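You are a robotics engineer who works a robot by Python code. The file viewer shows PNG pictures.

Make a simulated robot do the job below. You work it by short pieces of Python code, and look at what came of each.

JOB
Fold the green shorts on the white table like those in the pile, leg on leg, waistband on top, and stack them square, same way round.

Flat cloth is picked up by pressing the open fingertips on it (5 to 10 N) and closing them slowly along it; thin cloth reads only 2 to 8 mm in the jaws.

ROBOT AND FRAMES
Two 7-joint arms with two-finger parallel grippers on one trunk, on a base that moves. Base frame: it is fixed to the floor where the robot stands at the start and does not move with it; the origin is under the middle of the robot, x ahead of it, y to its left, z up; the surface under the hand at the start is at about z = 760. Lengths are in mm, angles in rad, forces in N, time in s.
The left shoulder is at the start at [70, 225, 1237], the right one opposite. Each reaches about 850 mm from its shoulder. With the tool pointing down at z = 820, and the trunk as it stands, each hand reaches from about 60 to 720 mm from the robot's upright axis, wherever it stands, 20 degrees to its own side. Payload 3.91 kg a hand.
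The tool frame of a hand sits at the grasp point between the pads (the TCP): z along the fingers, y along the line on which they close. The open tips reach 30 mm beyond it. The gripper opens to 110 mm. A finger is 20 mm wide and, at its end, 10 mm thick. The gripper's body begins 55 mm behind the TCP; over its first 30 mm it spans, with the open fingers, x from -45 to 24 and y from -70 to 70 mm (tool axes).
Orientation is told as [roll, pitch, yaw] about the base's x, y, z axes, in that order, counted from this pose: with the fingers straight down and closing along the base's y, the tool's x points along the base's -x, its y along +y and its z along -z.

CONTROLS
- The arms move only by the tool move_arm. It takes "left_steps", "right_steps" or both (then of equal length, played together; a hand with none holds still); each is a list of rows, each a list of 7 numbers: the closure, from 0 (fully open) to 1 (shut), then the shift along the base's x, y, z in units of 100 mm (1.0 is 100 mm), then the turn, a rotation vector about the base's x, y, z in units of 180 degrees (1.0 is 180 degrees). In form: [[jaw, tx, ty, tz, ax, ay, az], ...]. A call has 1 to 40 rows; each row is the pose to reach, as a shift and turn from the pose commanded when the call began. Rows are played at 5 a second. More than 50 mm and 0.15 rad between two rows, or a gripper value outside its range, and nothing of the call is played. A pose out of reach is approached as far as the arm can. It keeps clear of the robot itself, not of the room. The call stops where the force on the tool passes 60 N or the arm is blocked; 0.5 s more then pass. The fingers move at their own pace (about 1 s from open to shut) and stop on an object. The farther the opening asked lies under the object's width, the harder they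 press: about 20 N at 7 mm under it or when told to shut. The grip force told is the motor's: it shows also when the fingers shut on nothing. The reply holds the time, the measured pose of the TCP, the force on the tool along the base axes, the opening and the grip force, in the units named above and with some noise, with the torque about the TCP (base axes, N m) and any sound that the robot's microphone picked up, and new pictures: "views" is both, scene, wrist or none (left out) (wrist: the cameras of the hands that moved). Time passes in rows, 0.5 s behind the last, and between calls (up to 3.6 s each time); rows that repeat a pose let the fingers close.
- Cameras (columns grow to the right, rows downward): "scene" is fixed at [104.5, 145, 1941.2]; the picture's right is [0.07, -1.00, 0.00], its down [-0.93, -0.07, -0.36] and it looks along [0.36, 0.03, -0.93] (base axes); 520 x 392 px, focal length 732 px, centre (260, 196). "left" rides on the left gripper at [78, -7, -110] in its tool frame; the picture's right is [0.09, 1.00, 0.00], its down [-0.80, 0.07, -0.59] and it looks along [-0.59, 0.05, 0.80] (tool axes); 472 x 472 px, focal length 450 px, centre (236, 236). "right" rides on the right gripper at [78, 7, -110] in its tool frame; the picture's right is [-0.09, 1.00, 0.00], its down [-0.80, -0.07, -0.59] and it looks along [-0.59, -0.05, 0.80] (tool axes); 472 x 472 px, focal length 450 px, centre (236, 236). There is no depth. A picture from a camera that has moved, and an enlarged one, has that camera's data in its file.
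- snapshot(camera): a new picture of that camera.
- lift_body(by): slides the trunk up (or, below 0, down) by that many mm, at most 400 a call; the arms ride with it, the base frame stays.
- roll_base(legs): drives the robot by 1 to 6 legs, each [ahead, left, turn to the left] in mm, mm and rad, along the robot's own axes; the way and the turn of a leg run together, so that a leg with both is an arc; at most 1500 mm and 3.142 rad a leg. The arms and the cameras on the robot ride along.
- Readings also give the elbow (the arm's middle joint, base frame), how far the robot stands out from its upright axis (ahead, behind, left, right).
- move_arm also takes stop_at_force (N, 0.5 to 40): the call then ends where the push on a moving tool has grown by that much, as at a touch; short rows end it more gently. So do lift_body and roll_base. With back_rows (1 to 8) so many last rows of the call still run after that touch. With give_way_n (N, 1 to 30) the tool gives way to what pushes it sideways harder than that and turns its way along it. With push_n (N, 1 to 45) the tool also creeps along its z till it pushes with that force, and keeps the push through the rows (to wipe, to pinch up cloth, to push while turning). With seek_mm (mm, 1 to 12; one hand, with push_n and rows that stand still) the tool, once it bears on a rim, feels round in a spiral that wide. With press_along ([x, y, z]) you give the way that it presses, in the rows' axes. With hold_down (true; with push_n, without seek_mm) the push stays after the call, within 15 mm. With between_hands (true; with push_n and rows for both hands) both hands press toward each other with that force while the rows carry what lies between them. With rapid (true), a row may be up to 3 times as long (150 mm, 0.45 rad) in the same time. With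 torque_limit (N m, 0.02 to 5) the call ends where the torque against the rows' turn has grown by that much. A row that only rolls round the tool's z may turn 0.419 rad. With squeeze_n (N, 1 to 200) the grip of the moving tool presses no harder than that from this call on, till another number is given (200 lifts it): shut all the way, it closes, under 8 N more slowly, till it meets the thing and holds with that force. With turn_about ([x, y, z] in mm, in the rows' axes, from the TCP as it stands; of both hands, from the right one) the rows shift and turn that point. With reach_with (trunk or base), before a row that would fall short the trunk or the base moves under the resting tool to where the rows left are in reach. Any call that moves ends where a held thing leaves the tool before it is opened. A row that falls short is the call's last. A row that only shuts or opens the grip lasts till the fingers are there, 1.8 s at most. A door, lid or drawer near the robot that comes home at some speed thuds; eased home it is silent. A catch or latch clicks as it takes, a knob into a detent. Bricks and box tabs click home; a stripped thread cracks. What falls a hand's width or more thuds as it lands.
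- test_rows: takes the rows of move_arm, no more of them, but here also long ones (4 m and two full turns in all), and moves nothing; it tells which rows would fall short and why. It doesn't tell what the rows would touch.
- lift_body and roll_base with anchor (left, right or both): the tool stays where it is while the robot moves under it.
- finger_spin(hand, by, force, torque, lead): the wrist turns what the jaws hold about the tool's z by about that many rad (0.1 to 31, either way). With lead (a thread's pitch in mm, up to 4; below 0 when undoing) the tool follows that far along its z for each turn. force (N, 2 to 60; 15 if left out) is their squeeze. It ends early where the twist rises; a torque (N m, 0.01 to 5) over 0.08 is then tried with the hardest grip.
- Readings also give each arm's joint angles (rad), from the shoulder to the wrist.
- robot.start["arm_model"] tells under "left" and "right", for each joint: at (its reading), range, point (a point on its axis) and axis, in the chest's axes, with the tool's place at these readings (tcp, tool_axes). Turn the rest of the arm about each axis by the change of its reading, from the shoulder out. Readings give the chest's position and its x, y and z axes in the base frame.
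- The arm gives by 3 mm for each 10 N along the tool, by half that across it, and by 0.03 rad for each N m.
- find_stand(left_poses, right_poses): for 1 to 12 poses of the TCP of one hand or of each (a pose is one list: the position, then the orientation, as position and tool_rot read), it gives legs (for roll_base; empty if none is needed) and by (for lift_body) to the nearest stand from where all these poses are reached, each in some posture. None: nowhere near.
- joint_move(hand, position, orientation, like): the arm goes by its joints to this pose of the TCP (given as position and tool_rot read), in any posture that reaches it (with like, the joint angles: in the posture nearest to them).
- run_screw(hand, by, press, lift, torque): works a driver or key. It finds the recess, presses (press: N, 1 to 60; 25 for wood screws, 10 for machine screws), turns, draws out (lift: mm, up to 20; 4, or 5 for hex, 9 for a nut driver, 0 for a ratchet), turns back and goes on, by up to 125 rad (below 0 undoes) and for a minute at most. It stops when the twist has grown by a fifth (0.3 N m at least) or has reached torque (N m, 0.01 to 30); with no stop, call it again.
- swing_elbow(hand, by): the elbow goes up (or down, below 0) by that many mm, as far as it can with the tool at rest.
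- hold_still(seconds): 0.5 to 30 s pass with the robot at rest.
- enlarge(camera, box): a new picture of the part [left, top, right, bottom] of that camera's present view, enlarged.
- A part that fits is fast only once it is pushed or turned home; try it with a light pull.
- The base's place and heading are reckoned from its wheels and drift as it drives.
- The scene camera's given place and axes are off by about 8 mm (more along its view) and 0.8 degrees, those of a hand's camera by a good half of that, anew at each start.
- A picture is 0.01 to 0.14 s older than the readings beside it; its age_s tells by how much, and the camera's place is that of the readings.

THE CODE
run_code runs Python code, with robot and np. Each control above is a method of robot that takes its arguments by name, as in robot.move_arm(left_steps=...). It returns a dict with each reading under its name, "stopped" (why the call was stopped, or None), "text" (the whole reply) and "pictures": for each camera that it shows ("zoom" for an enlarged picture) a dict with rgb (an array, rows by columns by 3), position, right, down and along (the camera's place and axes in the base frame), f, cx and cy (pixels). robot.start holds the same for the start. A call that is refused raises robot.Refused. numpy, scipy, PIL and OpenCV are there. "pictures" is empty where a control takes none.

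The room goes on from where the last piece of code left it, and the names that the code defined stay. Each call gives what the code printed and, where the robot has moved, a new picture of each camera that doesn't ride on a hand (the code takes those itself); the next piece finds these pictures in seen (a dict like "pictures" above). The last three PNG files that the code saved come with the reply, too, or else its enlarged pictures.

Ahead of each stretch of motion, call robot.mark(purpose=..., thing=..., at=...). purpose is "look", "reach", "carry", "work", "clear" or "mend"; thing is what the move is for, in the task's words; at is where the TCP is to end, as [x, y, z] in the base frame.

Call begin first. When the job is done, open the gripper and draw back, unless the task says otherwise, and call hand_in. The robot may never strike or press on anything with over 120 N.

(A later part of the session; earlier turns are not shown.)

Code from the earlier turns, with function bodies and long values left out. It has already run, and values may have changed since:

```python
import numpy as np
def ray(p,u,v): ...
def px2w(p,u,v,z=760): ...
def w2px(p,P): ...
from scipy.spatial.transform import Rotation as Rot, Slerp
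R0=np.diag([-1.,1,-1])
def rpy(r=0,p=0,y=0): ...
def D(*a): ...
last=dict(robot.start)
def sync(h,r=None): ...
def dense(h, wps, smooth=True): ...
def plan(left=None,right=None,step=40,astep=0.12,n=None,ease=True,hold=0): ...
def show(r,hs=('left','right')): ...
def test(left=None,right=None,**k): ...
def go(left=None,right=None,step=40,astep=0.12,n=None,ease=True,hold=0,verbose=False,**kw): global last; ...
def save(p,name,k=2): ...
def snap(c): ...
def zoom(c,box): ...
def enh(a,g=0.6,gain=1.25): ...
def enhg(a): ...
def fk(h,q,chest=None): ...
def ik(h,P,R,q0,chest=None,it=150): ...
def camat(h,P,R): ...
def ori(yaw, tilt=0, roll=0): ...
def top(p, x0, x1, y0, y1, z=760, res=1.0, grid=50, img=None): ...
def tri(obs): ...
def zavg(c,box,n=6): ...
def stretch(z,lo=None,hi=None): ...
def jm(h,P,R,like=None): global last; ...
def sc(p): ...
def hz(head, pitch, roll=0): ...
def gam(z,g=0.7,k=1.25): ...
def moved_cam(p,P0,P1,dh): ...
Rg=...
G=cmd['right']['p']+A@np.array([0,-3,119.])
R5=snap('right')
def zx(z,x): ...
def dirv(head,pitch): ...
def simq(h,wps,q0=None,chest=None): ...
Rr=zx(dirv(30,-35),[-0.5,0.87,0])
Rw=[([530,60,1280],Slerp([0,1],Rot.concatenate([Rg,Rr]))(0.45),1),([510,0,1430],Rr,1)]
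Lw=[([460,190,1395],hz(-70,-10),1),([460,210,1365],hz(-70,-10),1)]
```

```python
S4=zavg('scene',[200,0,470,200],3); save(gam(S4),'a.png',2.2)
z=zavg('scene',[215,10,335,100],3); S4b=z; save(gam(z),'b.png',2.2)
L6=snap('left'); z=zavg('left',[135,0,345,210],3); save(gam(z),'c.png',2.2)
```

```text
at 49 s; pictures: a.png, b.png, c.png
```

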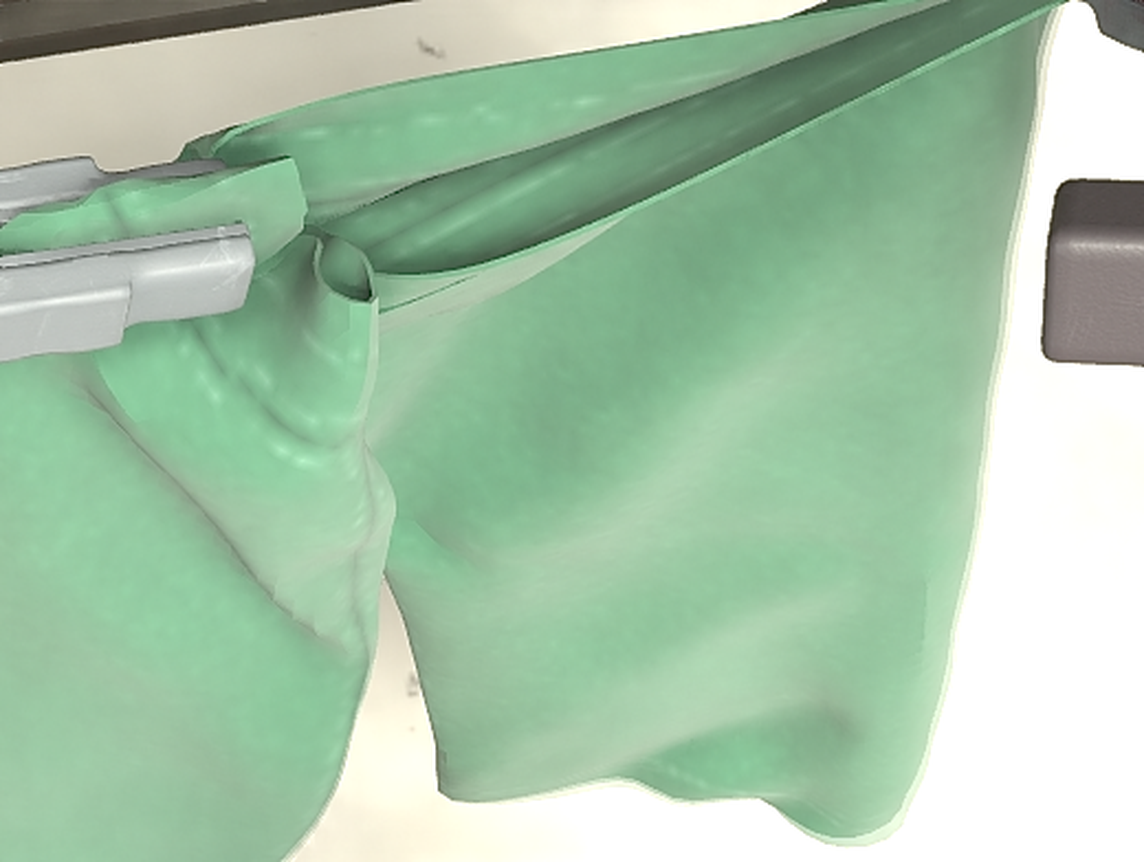

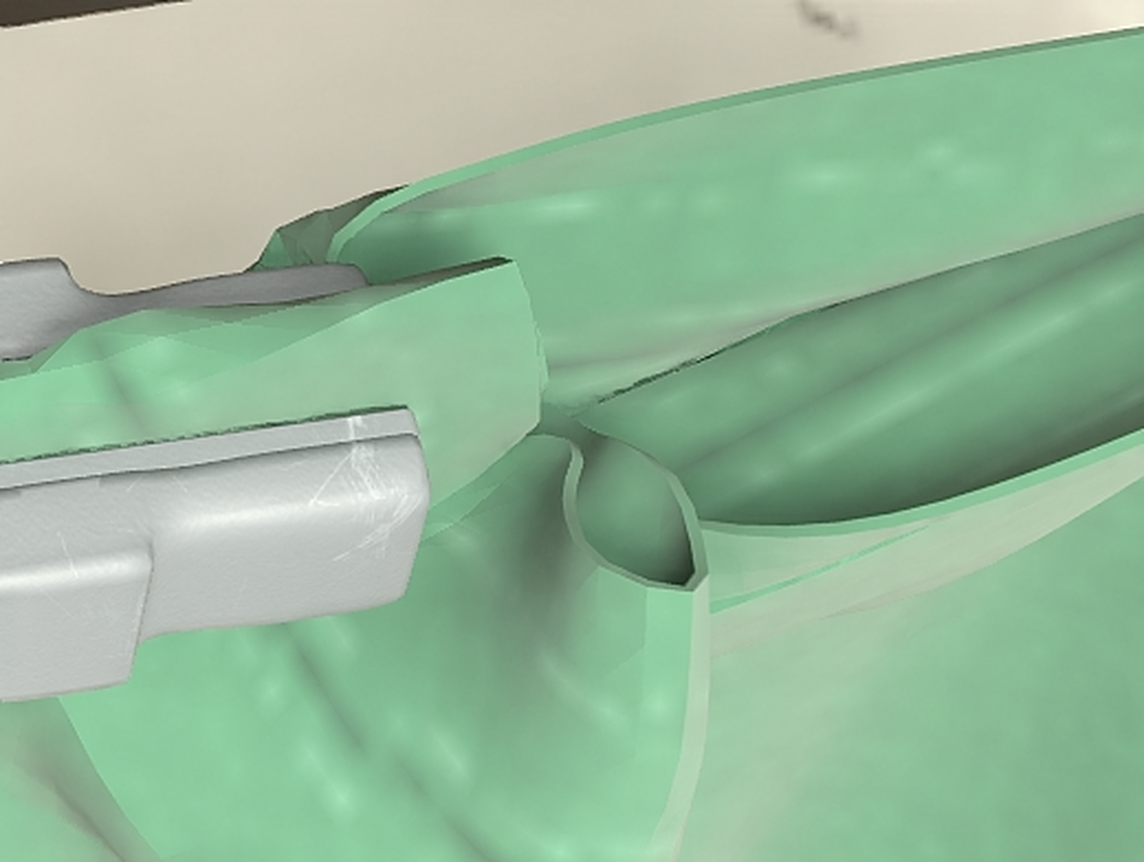

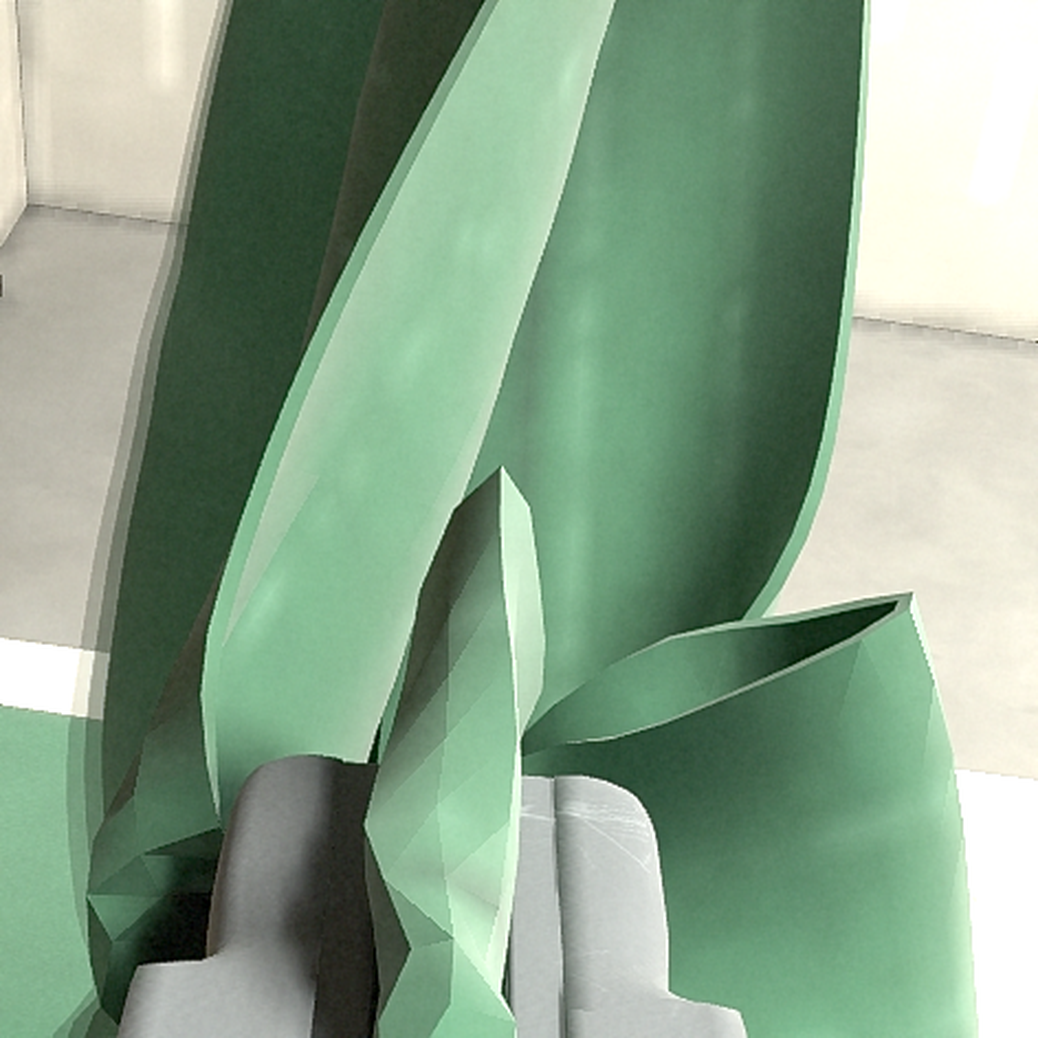

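```python
Lw=[([450,245,1350],hz(-70,-12),0.3),([435,290,1250],hz(-70,-5),0.25),([425,280,1130],hz(-70,5),0.25)]
test(left=Lw)
robot.mark(purpose='reach',thing='other waistband corner of the green shorts',at=[425,280,1130])
r=go(left=[(None,None,0.3)],n=1)
r=go(left=Lw,step=30)
```

```text
every row is in reach
t 52.6 stopped None
  left [460.6, 207.3, 1366.6] [ -0.8  80.  108.9] F [4.9, 4.3, -3.1] w 77.5 g 0.1 q [2.328, 1.506, -1.766, 1.981, -0.487, 0.836, -1.389] elb [101.0, 523.0, 1261.0]
t 55.6 stopped None
  left [425.0, 280.1, 1129.3] [-179.8   85.   -69.8] F [4.9, 3.8, -1.1] w 81.5 g 0.0 q [2.068, 1.878, -2.321, 2.019, -0.066, 1.031, -1.916] elb [9.0, 515.0, 1188.0]
at 56 s; pictures: scene
```

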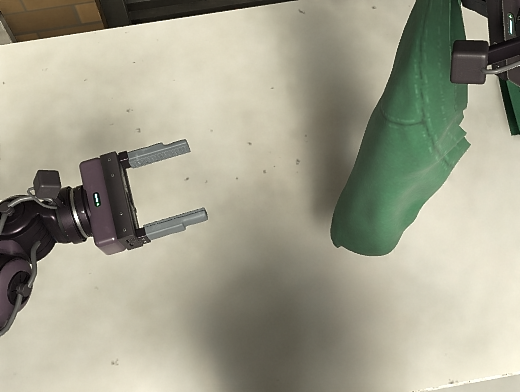

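```python
La=snap('left'); z=zavg('scene',[220,0,520,260],2); save(gam(z),'b.png',2); L7=snap('left'); save(gam(L7),'a.png'); S5=z
print(np.abs(La['rgb'].astype(float)-L7['rgb']).mean())
save(gam(snap('right')),'c.png',1.5)
```

```text
9.905269977496888
at 60 s; pictures: b.png, a.png, c.png
```

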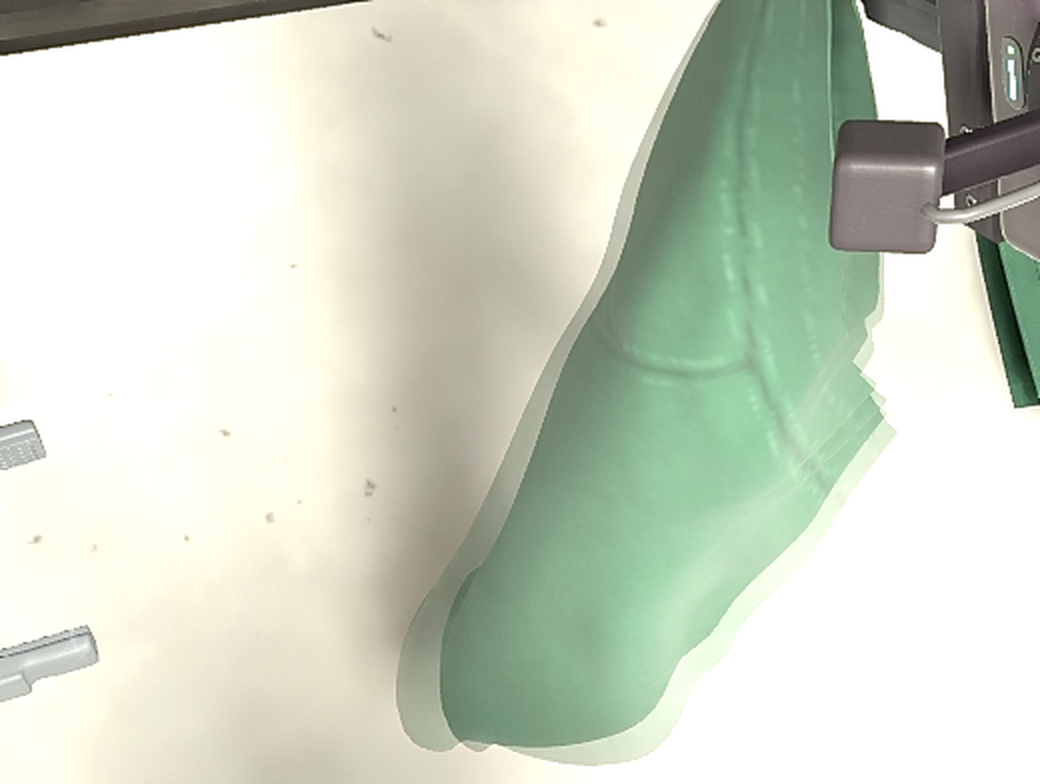

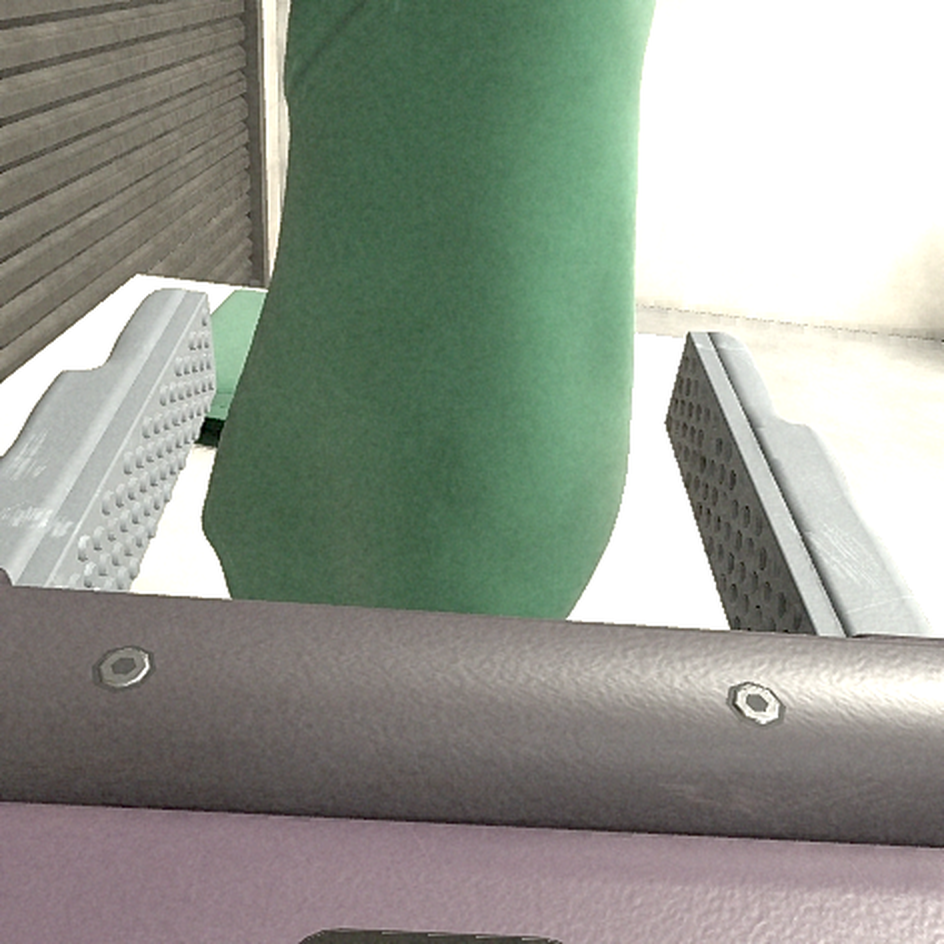

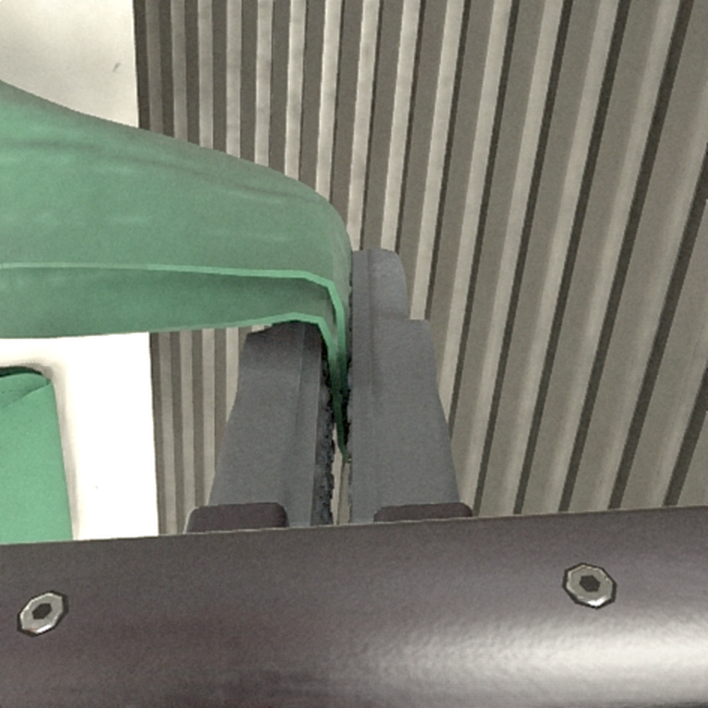

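```python
def side(head,pitch): # fingers along head/pitch, camera to the left of the heading
    return zx(dirv(head,pitch),dirv(head+90,0))
for P,pit,hd in(([490,-40,1385],-65,-95),([470,-60,1385],-55,-90),([470,-60,1385],-75,-100)):
    Rw=[([500,-20,1410],side(-25,-55),1),(P,side(hd,pit),1)]
    test(right=Rw); simq('right',Rw)
z=zoom('scene',[380,60,500,200]); save(stretch(z),'a.png',2); S6=z
```

```text
right hand would fall short: row 11, 12, 13, 14, 15, 16, 17, 18, 19, 20, 21 (row 11: the arm would meet the robot's body; short by 3.0 mm and 0.087 rad; no clear posture reaches the last pose from here; it does with the base 100.0 mm ahead and 0.0 to the left and the trunk moved by 150.0; it does with the tool turned by [0.524, -0.052, 0.0] rad about the base axes; with reach_with the robot looks for a place from which the rows are in reach)
    right [ 500  -20 1410] [ 2.91 -0.24 -2.34  1.13 -1.42  0.98 -1.75] 0.1 0.0 [ 149. -140. 1514.]
    right [ 490  -40 1385] [ 2.65 -0.2  -2.55  0.89  0.8   1.99  1.34] 74.7 0.26 [ 222. -155. 1487.]
right hand would fall short: row 11, 12, 13, 14, 15, 16, 17, 18, 19, 20 (row 11: the arm would meet the robot's body; short by 4.0 mm and 0.105 rad; no clear posture reaches the last pose from here; it does with the base 71.0 mm ahead and 71.0 to the left and the trunk moved by 150.0; it does with the tool turned by [0.524, 0.0, 0.0] rad about the base axes; with reach_with the robot looks for a place from which the rows are in reach)
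    right [ 500  -20 1410] [ 2.91 -0.24 -2.34  1.13 -1.42  0.98 -1.75] 0.1 0.0 [ 149. -140. 1514.]
    right [ 470  -60 1385] [ 2.77 -0.23 -2.55  1.04  0.93  1.99  1.34] 101.2 0.34 [ 191. -146. 1500.]
right hand would fall short: row 11, 12, 13, 14, 15, 16, 17, 18, 19, 20, 21, 22 (row 11: the arm would meet the robot's body; short by 3.0 mm and 0.07 rad; the last pose is in reach with the trunk moved by 150.0 mm; with reach_with the robot looks for a place from which the rows are in reach)
    right [ 500  -20 1410] [ 2.91 -0.24 -2.34  1.13 -1.42  0.98 -1.75] 0.1 0.0 [ 149. -140. 1514.]
    right [ 470  -60 1385] [ 2.69 -0.03 -2.55  1.04  0.96  1.99  1.62] 36.2 0.12 [ 215. -206. 1500.]
at 65 s; pictures: scene, a.png
```

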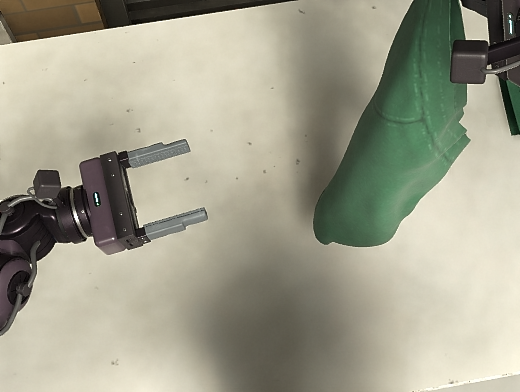

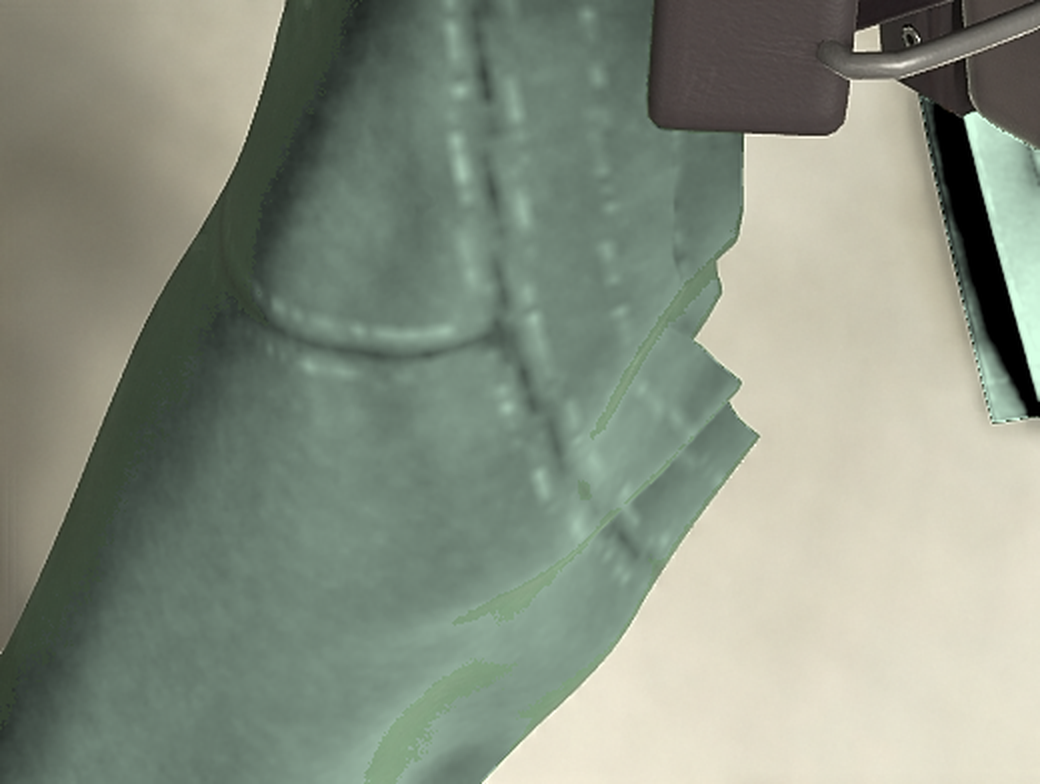

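```python
for P,pit,hd in(([450,-140,1340],-85,-100),([450,-180,1360],-80,-100),([480,-120,1320],-90,-100),([430,-140,1360],-90,-100)):
    Rw=[([480,-90,1390],side(-20,-58),1),(P,side(hd,pit),1)]
    print(P,pit);test(right=Rw); simq('right',Rw)
```

```text
[450, -140, 1340] -85
right hand would fall short: row 14, 15, 16, 18, 19, 20, 21, 22, 23 (row 14: joint 1, 5 at its end (1 is at the shoulder); short by 4.0 mm and 0.052 rad; the last pose is in reach with the trunk moved by 50.0 mm; with reach_with the robot looks for a place from which the rows are in reach)
    right [ 480  -90 1390] [ 2.92  0.12 -2.18  1.46 -1.44  0.79 -1.78] 0.1 0.0 [ 147. -243. 1527.]
    right [ 450 -140 1340] [ 2.95 -0.11 -2.55  1.43 -1.32  1.53 -0.73] 66.0 0.19 [ 144. -181. 1525.]
[450, -180, 1360] -80
right hand would fall short: row 12, 13, 14, 15, 16, 17, 18, 19, 20, 21, 22 (row 12: joint 1, 5 at its end (1 is at the shoulder); short by 8.0 mm and 0.105 rad; the last pose is in reach with the trunk moved by 100.0 mm; with reach_with the robot looks for a place from which the rows are in reach)
    right [ 480  -90 1390] [ 2.92  0.12 -2.18  1.46 -1.44  0.79 -1.78] 0.1 0.0 [ 147. -243. 1527.]
    right [ 450 -180 1360] [ 2.95 -0.19 -2.55  1.55 -1.03  1.65 -0.68] 160.0 0.5 [ 143. -156. 1520.]
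[480, -120, 1320] -90
every row is in reach
    right [ 480  -90 1390] [ 2.92  0.12 -2.18  1.46 -1.44  0.79 -1.78] 0.1 0.0 [ 147. -243. 1527.]
    right [ 480 -120 1320] [ 2.81 -0.   -2.55  1.33 -1.34  1.39 -0.62] 10.3 0.03 [ 183. -214. 1516.]
[430, -140, 1360] -90
right hand would fall short: row 13, 14, 15, 16, 17, 18, 19, 20, 21, 22, 23 (row 13: joint 1, 5 at its end (1 is at the shoulder); short by 8.0 mm and 0.122 rad; the last pose is in reach with the trunk moved by 50.0 mm; with reach_with the robot looks for a place from which the rows are in reach)
    right [ 480  -90 1390] [ 2.92  0.12 -2.18  1.46 -1.44  0.79 -1.78] 0.1 0.0 [ 147. -243. 1527.]
    right [ 430 -140 1360] [ 2.95 -0.04 -2.55  1.45 -1.36  1.56 -0.74] 56.8 0.17 [ 144. -203. 1528.]
at 69 s; pictures: scene
```

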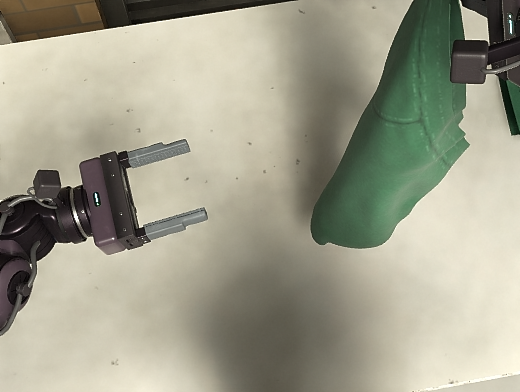

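```python
Rw=[([500,-50,1390],side(-20,-60),1),([500,-60,1335],hz(-15,-82),1)]
t=test(right=Rw,step=30,astep=0.11)
if 'every row' in t['text']:
    robot.mark(purpose='work',thing='green shorts (turn the free corner to the left hand)',at=[500,-60,1335])
    r=go(right=Rw,step=30,astep=0.11)
```

```text
every row is in reach
t 74.1 stopped None
  right [499.3, -60.9, 1336.1] [  0.1   7.9 164.9] F [-0.5, -0.2, -1.0] w 3.6 g 13.7 q [2.791, -0.082, -2.449, 1.227, -1.339, 1.29, -0.403] elb [187.0, -188.0, 1512.0]
at 74 s; pictures: scene
```

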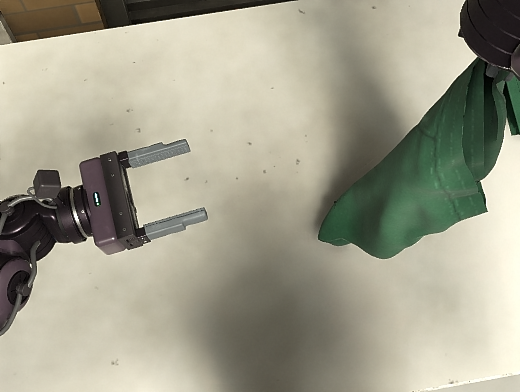

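```python
z=zoom('scene',[220,0,520,280]); S7=z; L8=snap('left'); save(gam(z),'b.png',2); save(gam(L8),'a.png'); save(gam(snap('right')),'c.png',1.5)
```

```text
at 76 s; pictures: b.png, a.png, c.png
```

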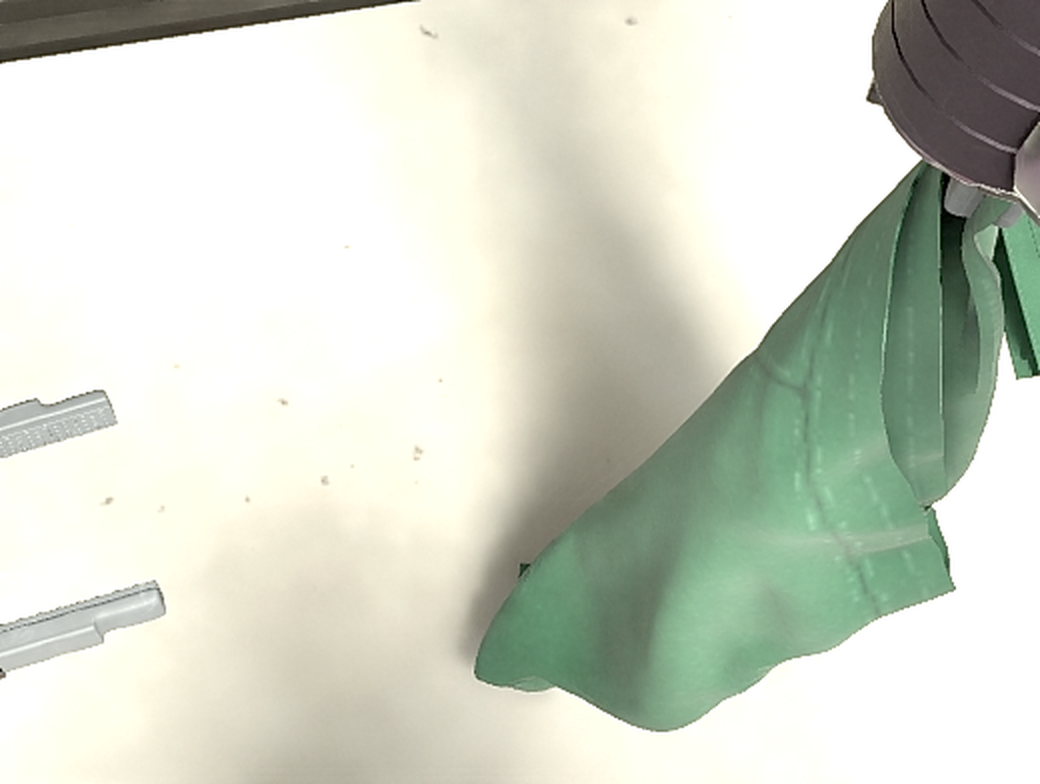

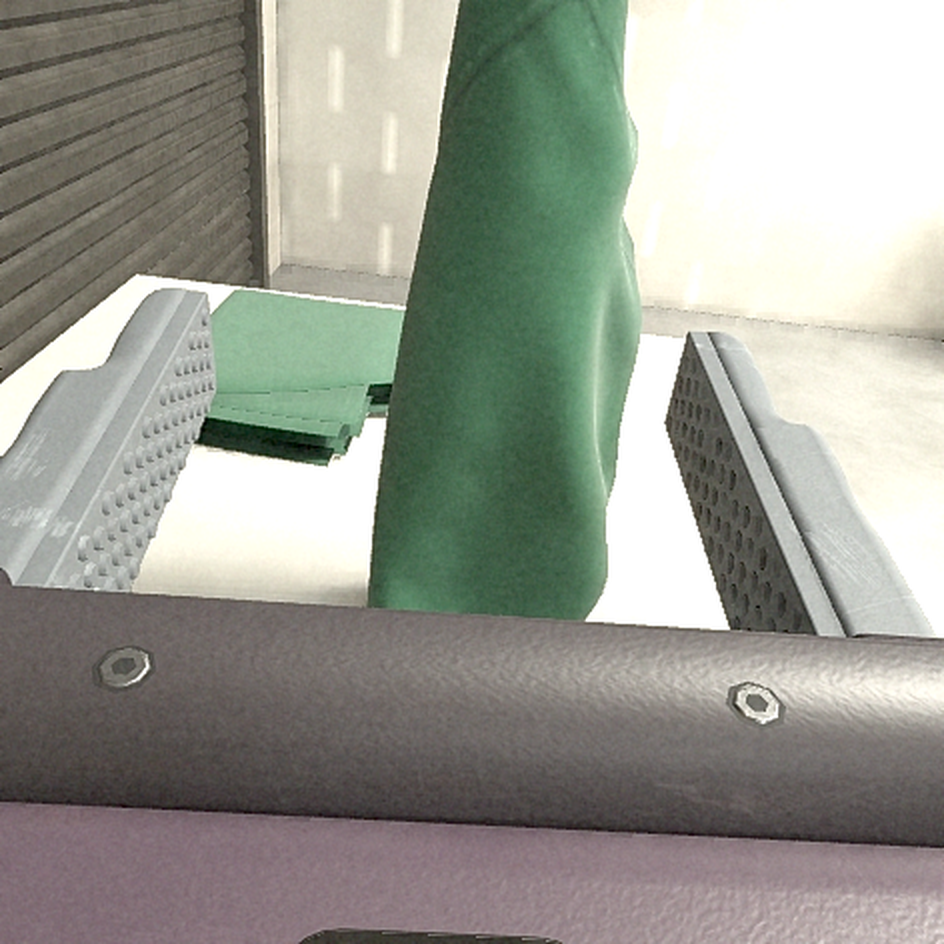

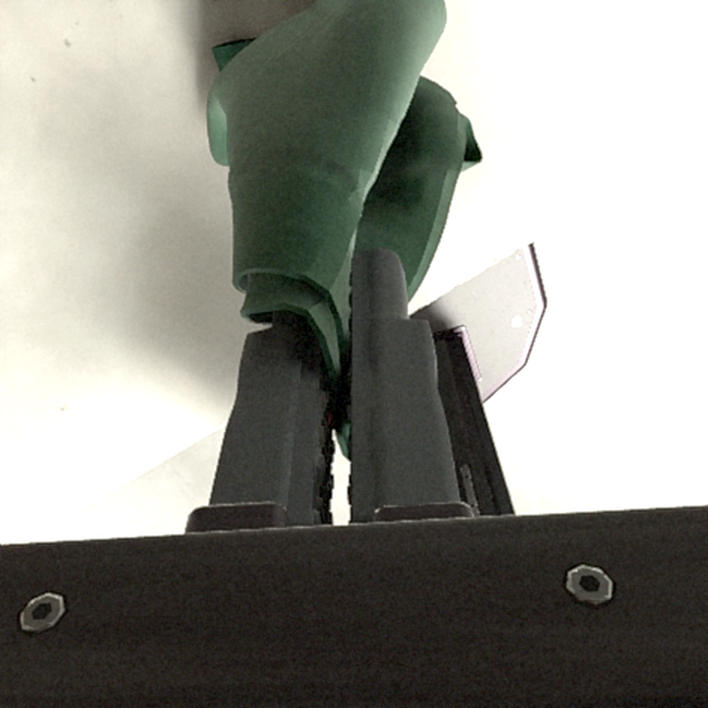

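```python
def body(by,**k):
    global last
    r=robot.lift_body(by=by,**k); last=r; sync('left',r); sync('right',r); show(r); print('chest',r['chest position'],r['trunk travel left (down, up)']); return r
robot.mark(purpose='work',thing='green shorts (lift clear of the table)',at=[500,-60,1460])
r=body(125)
```

```text
t 77.9 stopped None
  left [426.1, 280.2, 1254.1] [-179.8   85.   -69.8] F [4.3, 3.7, -3.0] w 81.5 g 0.0 q [2.079, 1.88, -2.327, 2.021, -0.075, 1.03, -1.92] elb [9.0, 515.0, 1312.0]
  right [499.7, -60.9, 1460.2] [  0.1   7.8 165. ] F [-0.1, -1.0, -1.9] w 3.6 g 13.6 q [2.8, -0.082, -2.457, 1.241, -1.306, 1.297, -0.379] elb [184.0, -188.0, 1638.0]
chest [4.7, 2.5, 1361.9] [-857.0, 83.0]
at 78 s; pictures: scene
```

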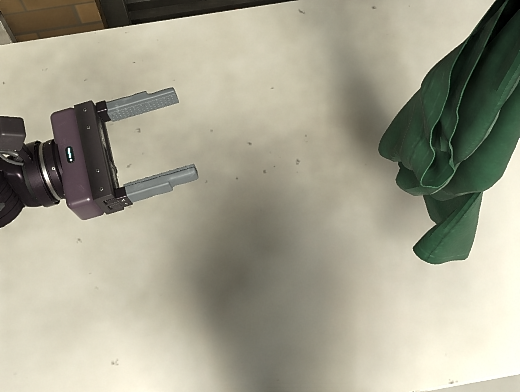

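```python
z=zoom('scene',[220,0,520,280]); S7=z; L8=snap('left'); save(gam(z),'b.png',2); save(gam(L8),'a.png'); save(gam(snap('right')),'c.png',1.5)
```

```text
at 82 s; pictures: b.png, a.png, c.png
```

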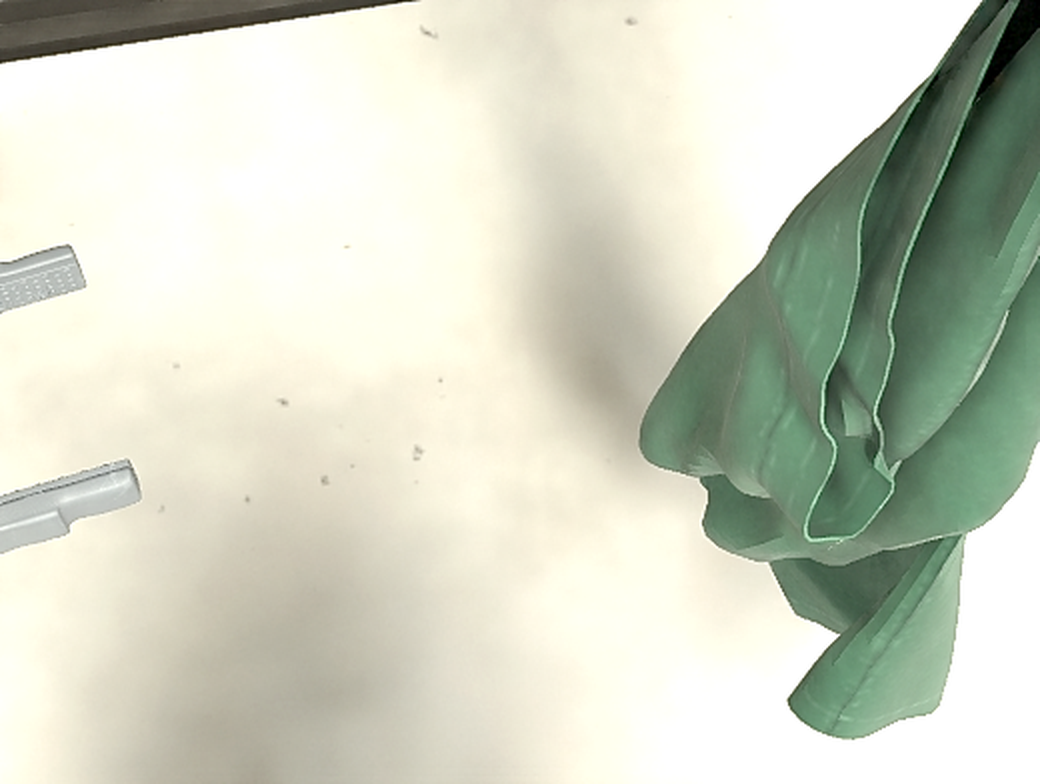

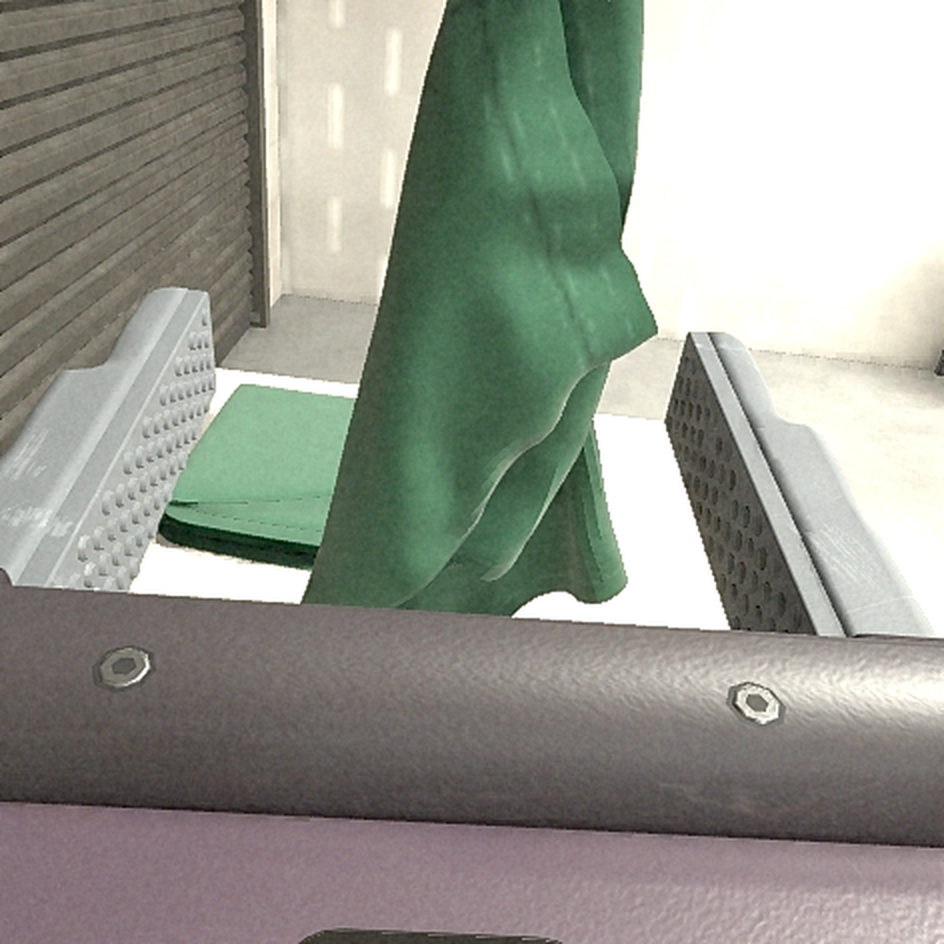

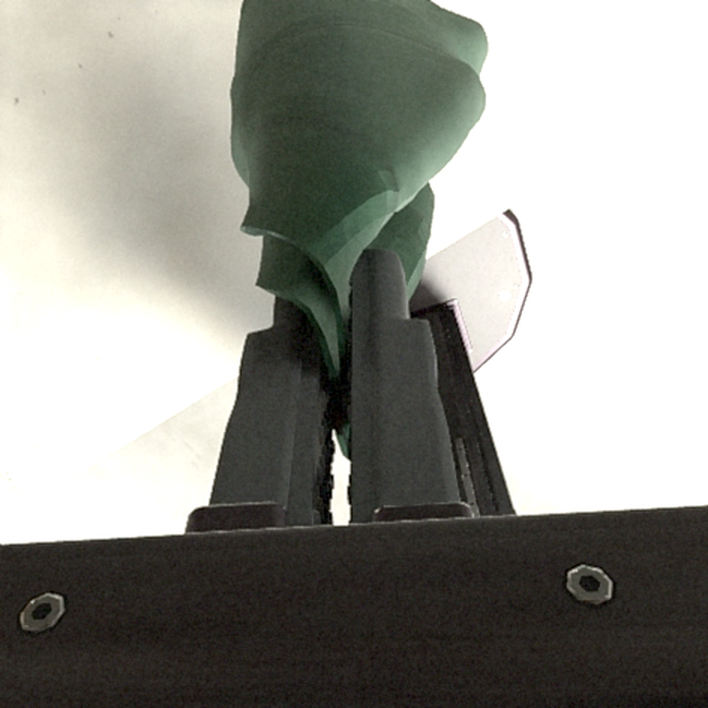

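```python
z=zoom('scene',[220,0,520,280]); L8b=snap('left'); save(np.hstack([gam(z)[:,260:],gam(L8b)[:392]]),'a.png',1.6)
print(tri([(sc(S7),810/2,538/2),(L8,657/2,330/2)]))
print(tri([(sc(S7),757/2,497/2),(L8,592/2,366/2)]))
for P,hd in(([560,0,1450],-70),([540,20,1450],-70)):
    Rr=zx(dirv(20,-75),dirv(hd,0))
    Rw=[(P,Rr,1)]; test(right=Rw); simq('right',Rw)
```

```text
(array([ 428.9,  -26.6, 1159.9]), array([2.7, 2.7]))
(array([ 453.9,   -8.6, 1141.9]), array([3.1, 3.1]))
every row is in reach
    right [ 560    0 1450] [ 2.6  -0.12 -2.32  1.01 -1.21  1.13  0.73] 0.1 0.0 [ 237. -174. 1608.]
every row is in reach
    right [ 540   20 1450] [ 2.62 -0.12 -2.25  1.06 -1.22  1.1   0.79] 0.1 0.0 [ 229. -174. 1613.]
at 87 s; pictures: scene, a.png
```

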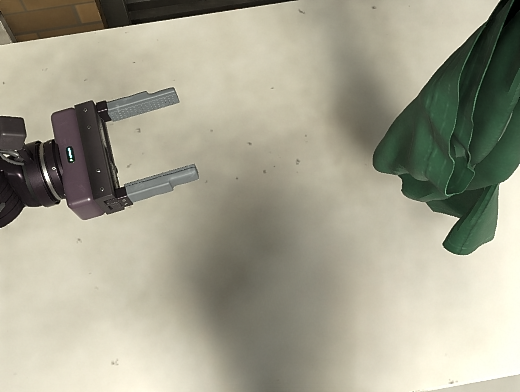

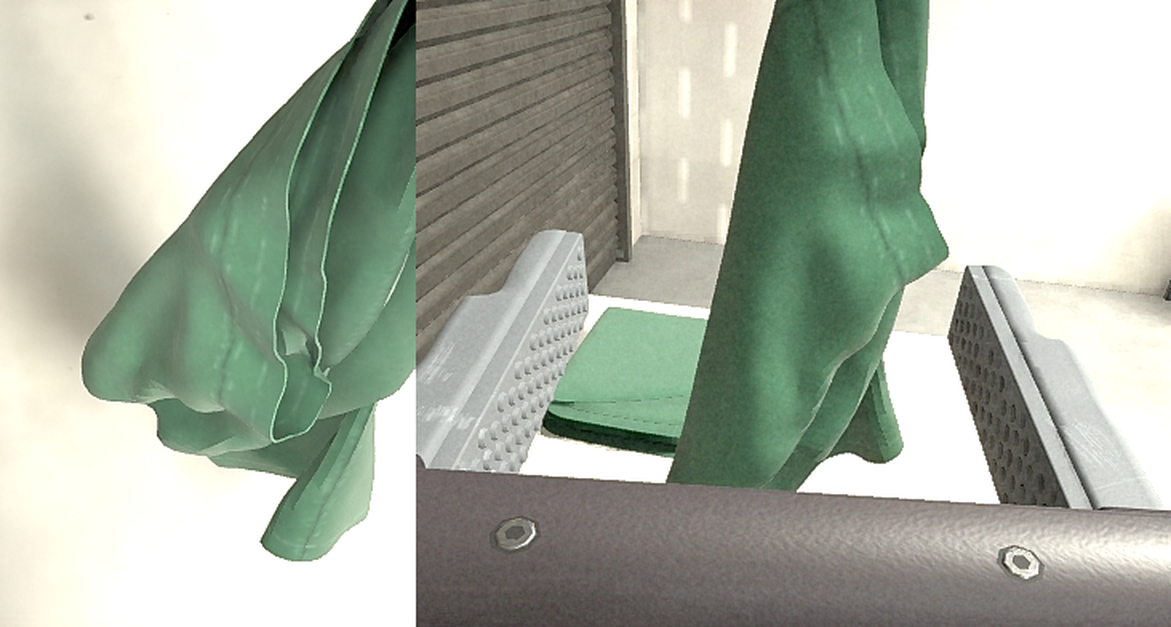

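```python
Rr=zx(dirv(0,-80),dirv(-90,0))
Rw=[([535,0,1450],Rr,1)]; Lw=[([410,225,1235],hz(-48,-12),0.3)]
t=test(left=Lw,right=Rw,n=16)
if 'every row' in t['text']:
    robot.mark(purpose='reach',thing='other waistband corner of the green shorts',at=[410,225,1235])
    r=go(left=Lw,right=Rw,n=16)
```

```text
every row is in reach
t 92.5 stopped None
  left [408.9, 224.4, 1236.2] [  0.7  77.8 132.5] F [2.5, 3.0, -2.5] w 78.5 g 0.1 q [1.859, 2.056, -2.058, 2.456, -0.286, 0.33, -1.934] elb [-47.0, 499.0, 1318.1]
  right [534.8, -0.5, 1451.0] [-10.    0.   89.9] F [-1.1, 1.1, -2.2] w 3.6 g 14.0 q [2.67, -0.22, -2.445, 1.021, -1.251, 1.3, 1.018] elb [215.0, -147.0, 1614.0]
at 93 s; pictures: scene
```

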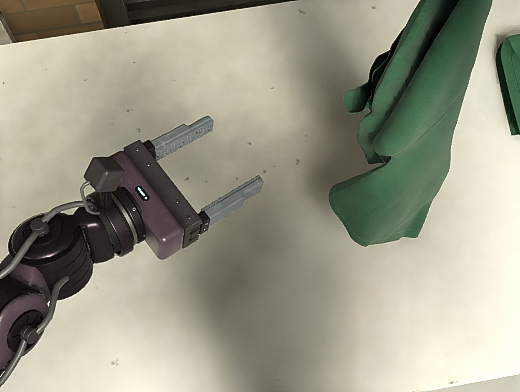

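```python
z=zoom('scene',[260,0,500,200]); S8=z; L9=snap('left'); save(gam(z),'b.png',2); save(gam(L9),'a.png')
```

```text
at 95 s; pictures: b.png, a.png
```

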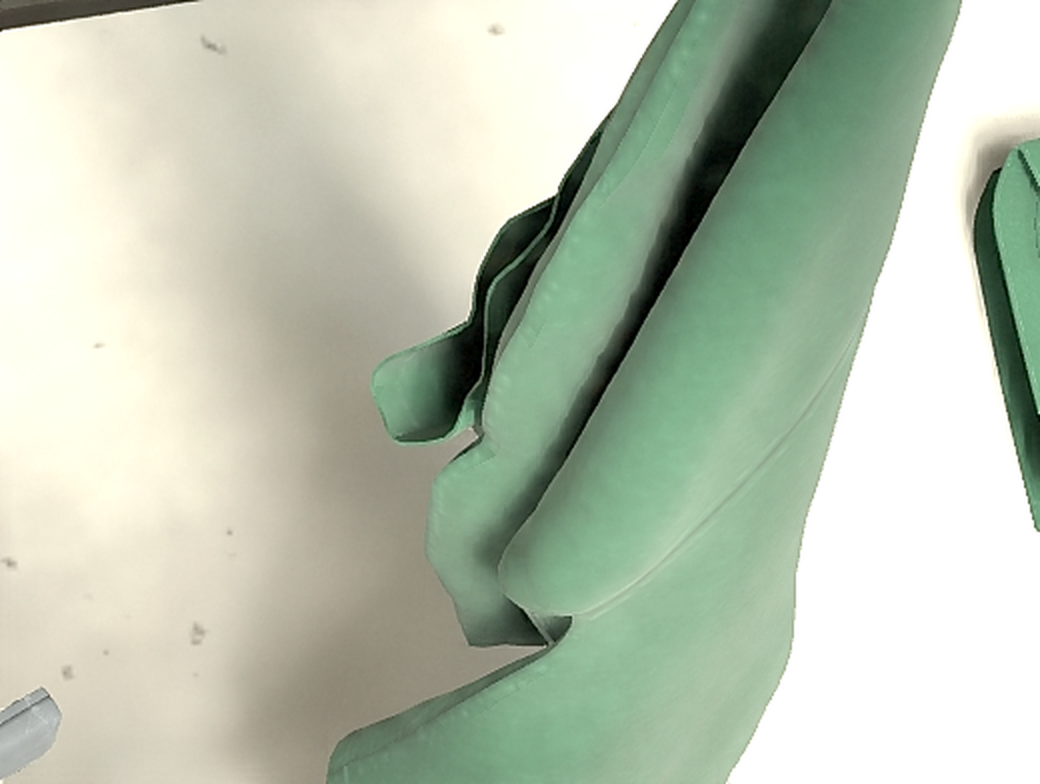

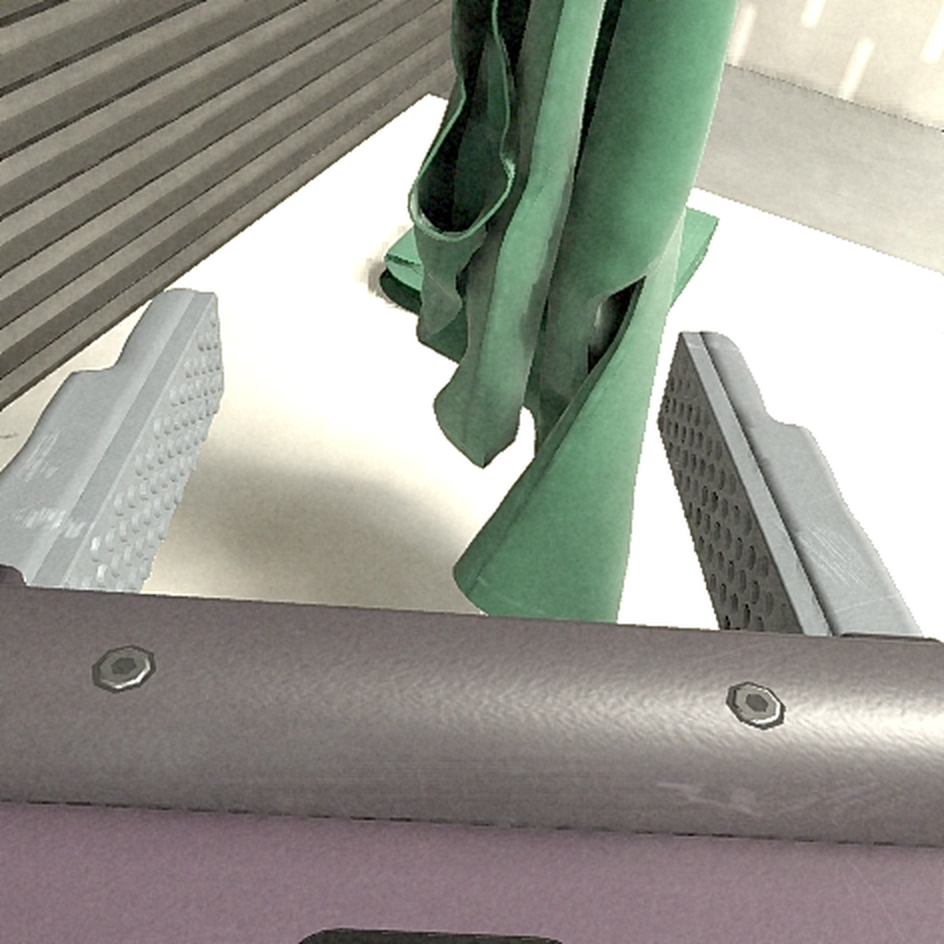

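```python
for a,b in(((372,380),(418,215)),((372,385),(438,237)),((395,440),(468,234)),((478,395),(512,170))):
    print(tri([(sc(S8),a[0]/2,a[1]/2),(L9,b[0]/2,b[1]/2)]))
ims=[];ims2=[];LL=[];SS=[]
for i in range(4):
    a=snap('left'); b=snap('scene'); LL.append(a);SS.append(b); ims.append(gam(a)[20:190,180:300]); ims2.append(gam(b)[40:160,310:430])
save(np.vstack([np.hstack(ims),np.hstack(ims2)]),'a.png',2.6)
```

```text
(array([ 552.6,   86.9, 1145.1]), array([2.2, 2.2]))
(array([ 549. ,   84.8, 1139.7]), array([2.3, 2.3]))
(array([ 533.8,   78.9, 1142.7]), array([2.8, 2.8]))
(array([ 539.4,   54.5, 1159.1]), array([0.1, 0.1]))
at 96 s; pictures: a.png
```

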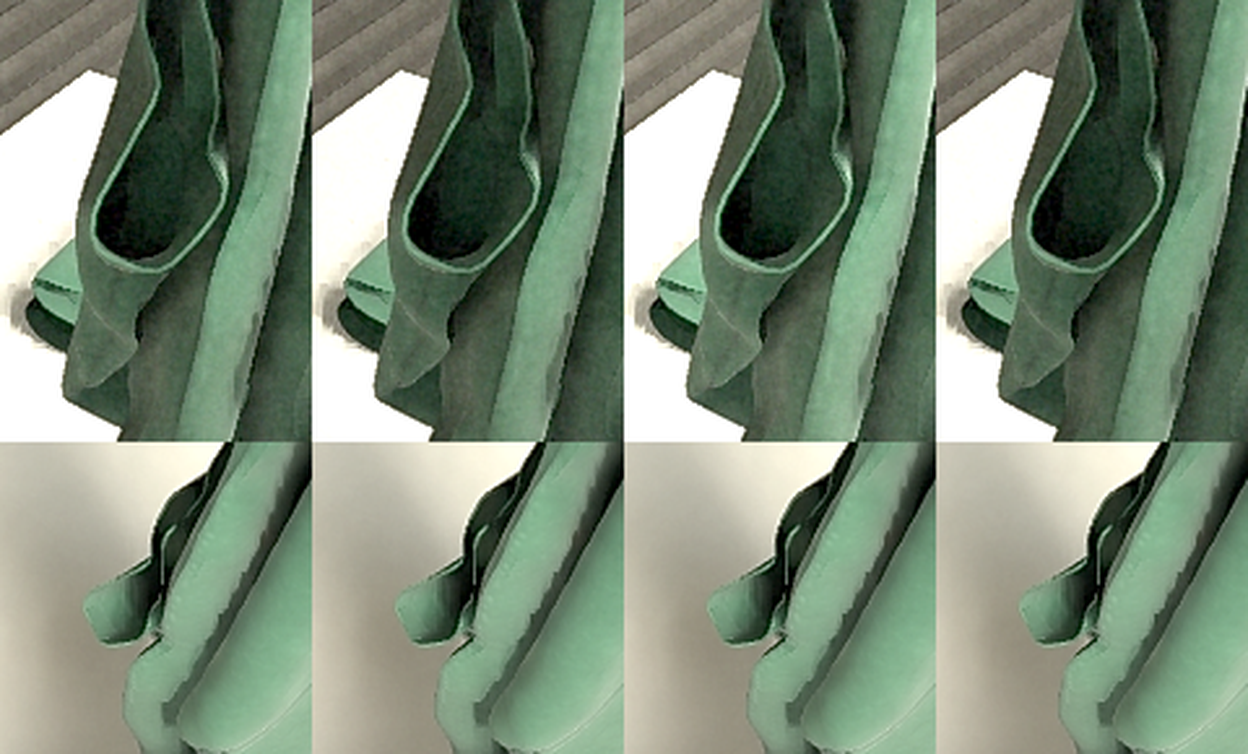

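```python
Rl=hz(-48,-28,0); Al=Rl.as_matrix()@R0
E=np.array([545,81,1141.])+Al[:,0]*10
Pp=E-Al[:,2]*75
test(left=[(Pp,Rl,0.53),(E+Al[:,2]*8,Rl,0.53)])
robot.mark(purpose='reach',thing='other waistband corner of the green shorts',at=(E+Al[:,2]*8).round().tolist())
r=go(left=[(Pp,Rl,0.53)],step=30)
L10=snap('left'); S9=zoom('scene',[280,40,420,180]); save(gam(L10),'a.png'); save(gam(S9),'b.png',2)
```

```text
every row is in reach
t 98.3 stopped None
  left [502.8, 126.0, 1186.1] [ -0.4  62.1 131.5] F [3.6, 1.1, -1.6] w 53.6 g 0.0 q [1.918, 1.304, -2.15, 2.241, -0.234, -0.093, -1.62] elb [163.0, 510.0, 1383.0]
at 99 s; pictures: scene, a.png, b.png
```

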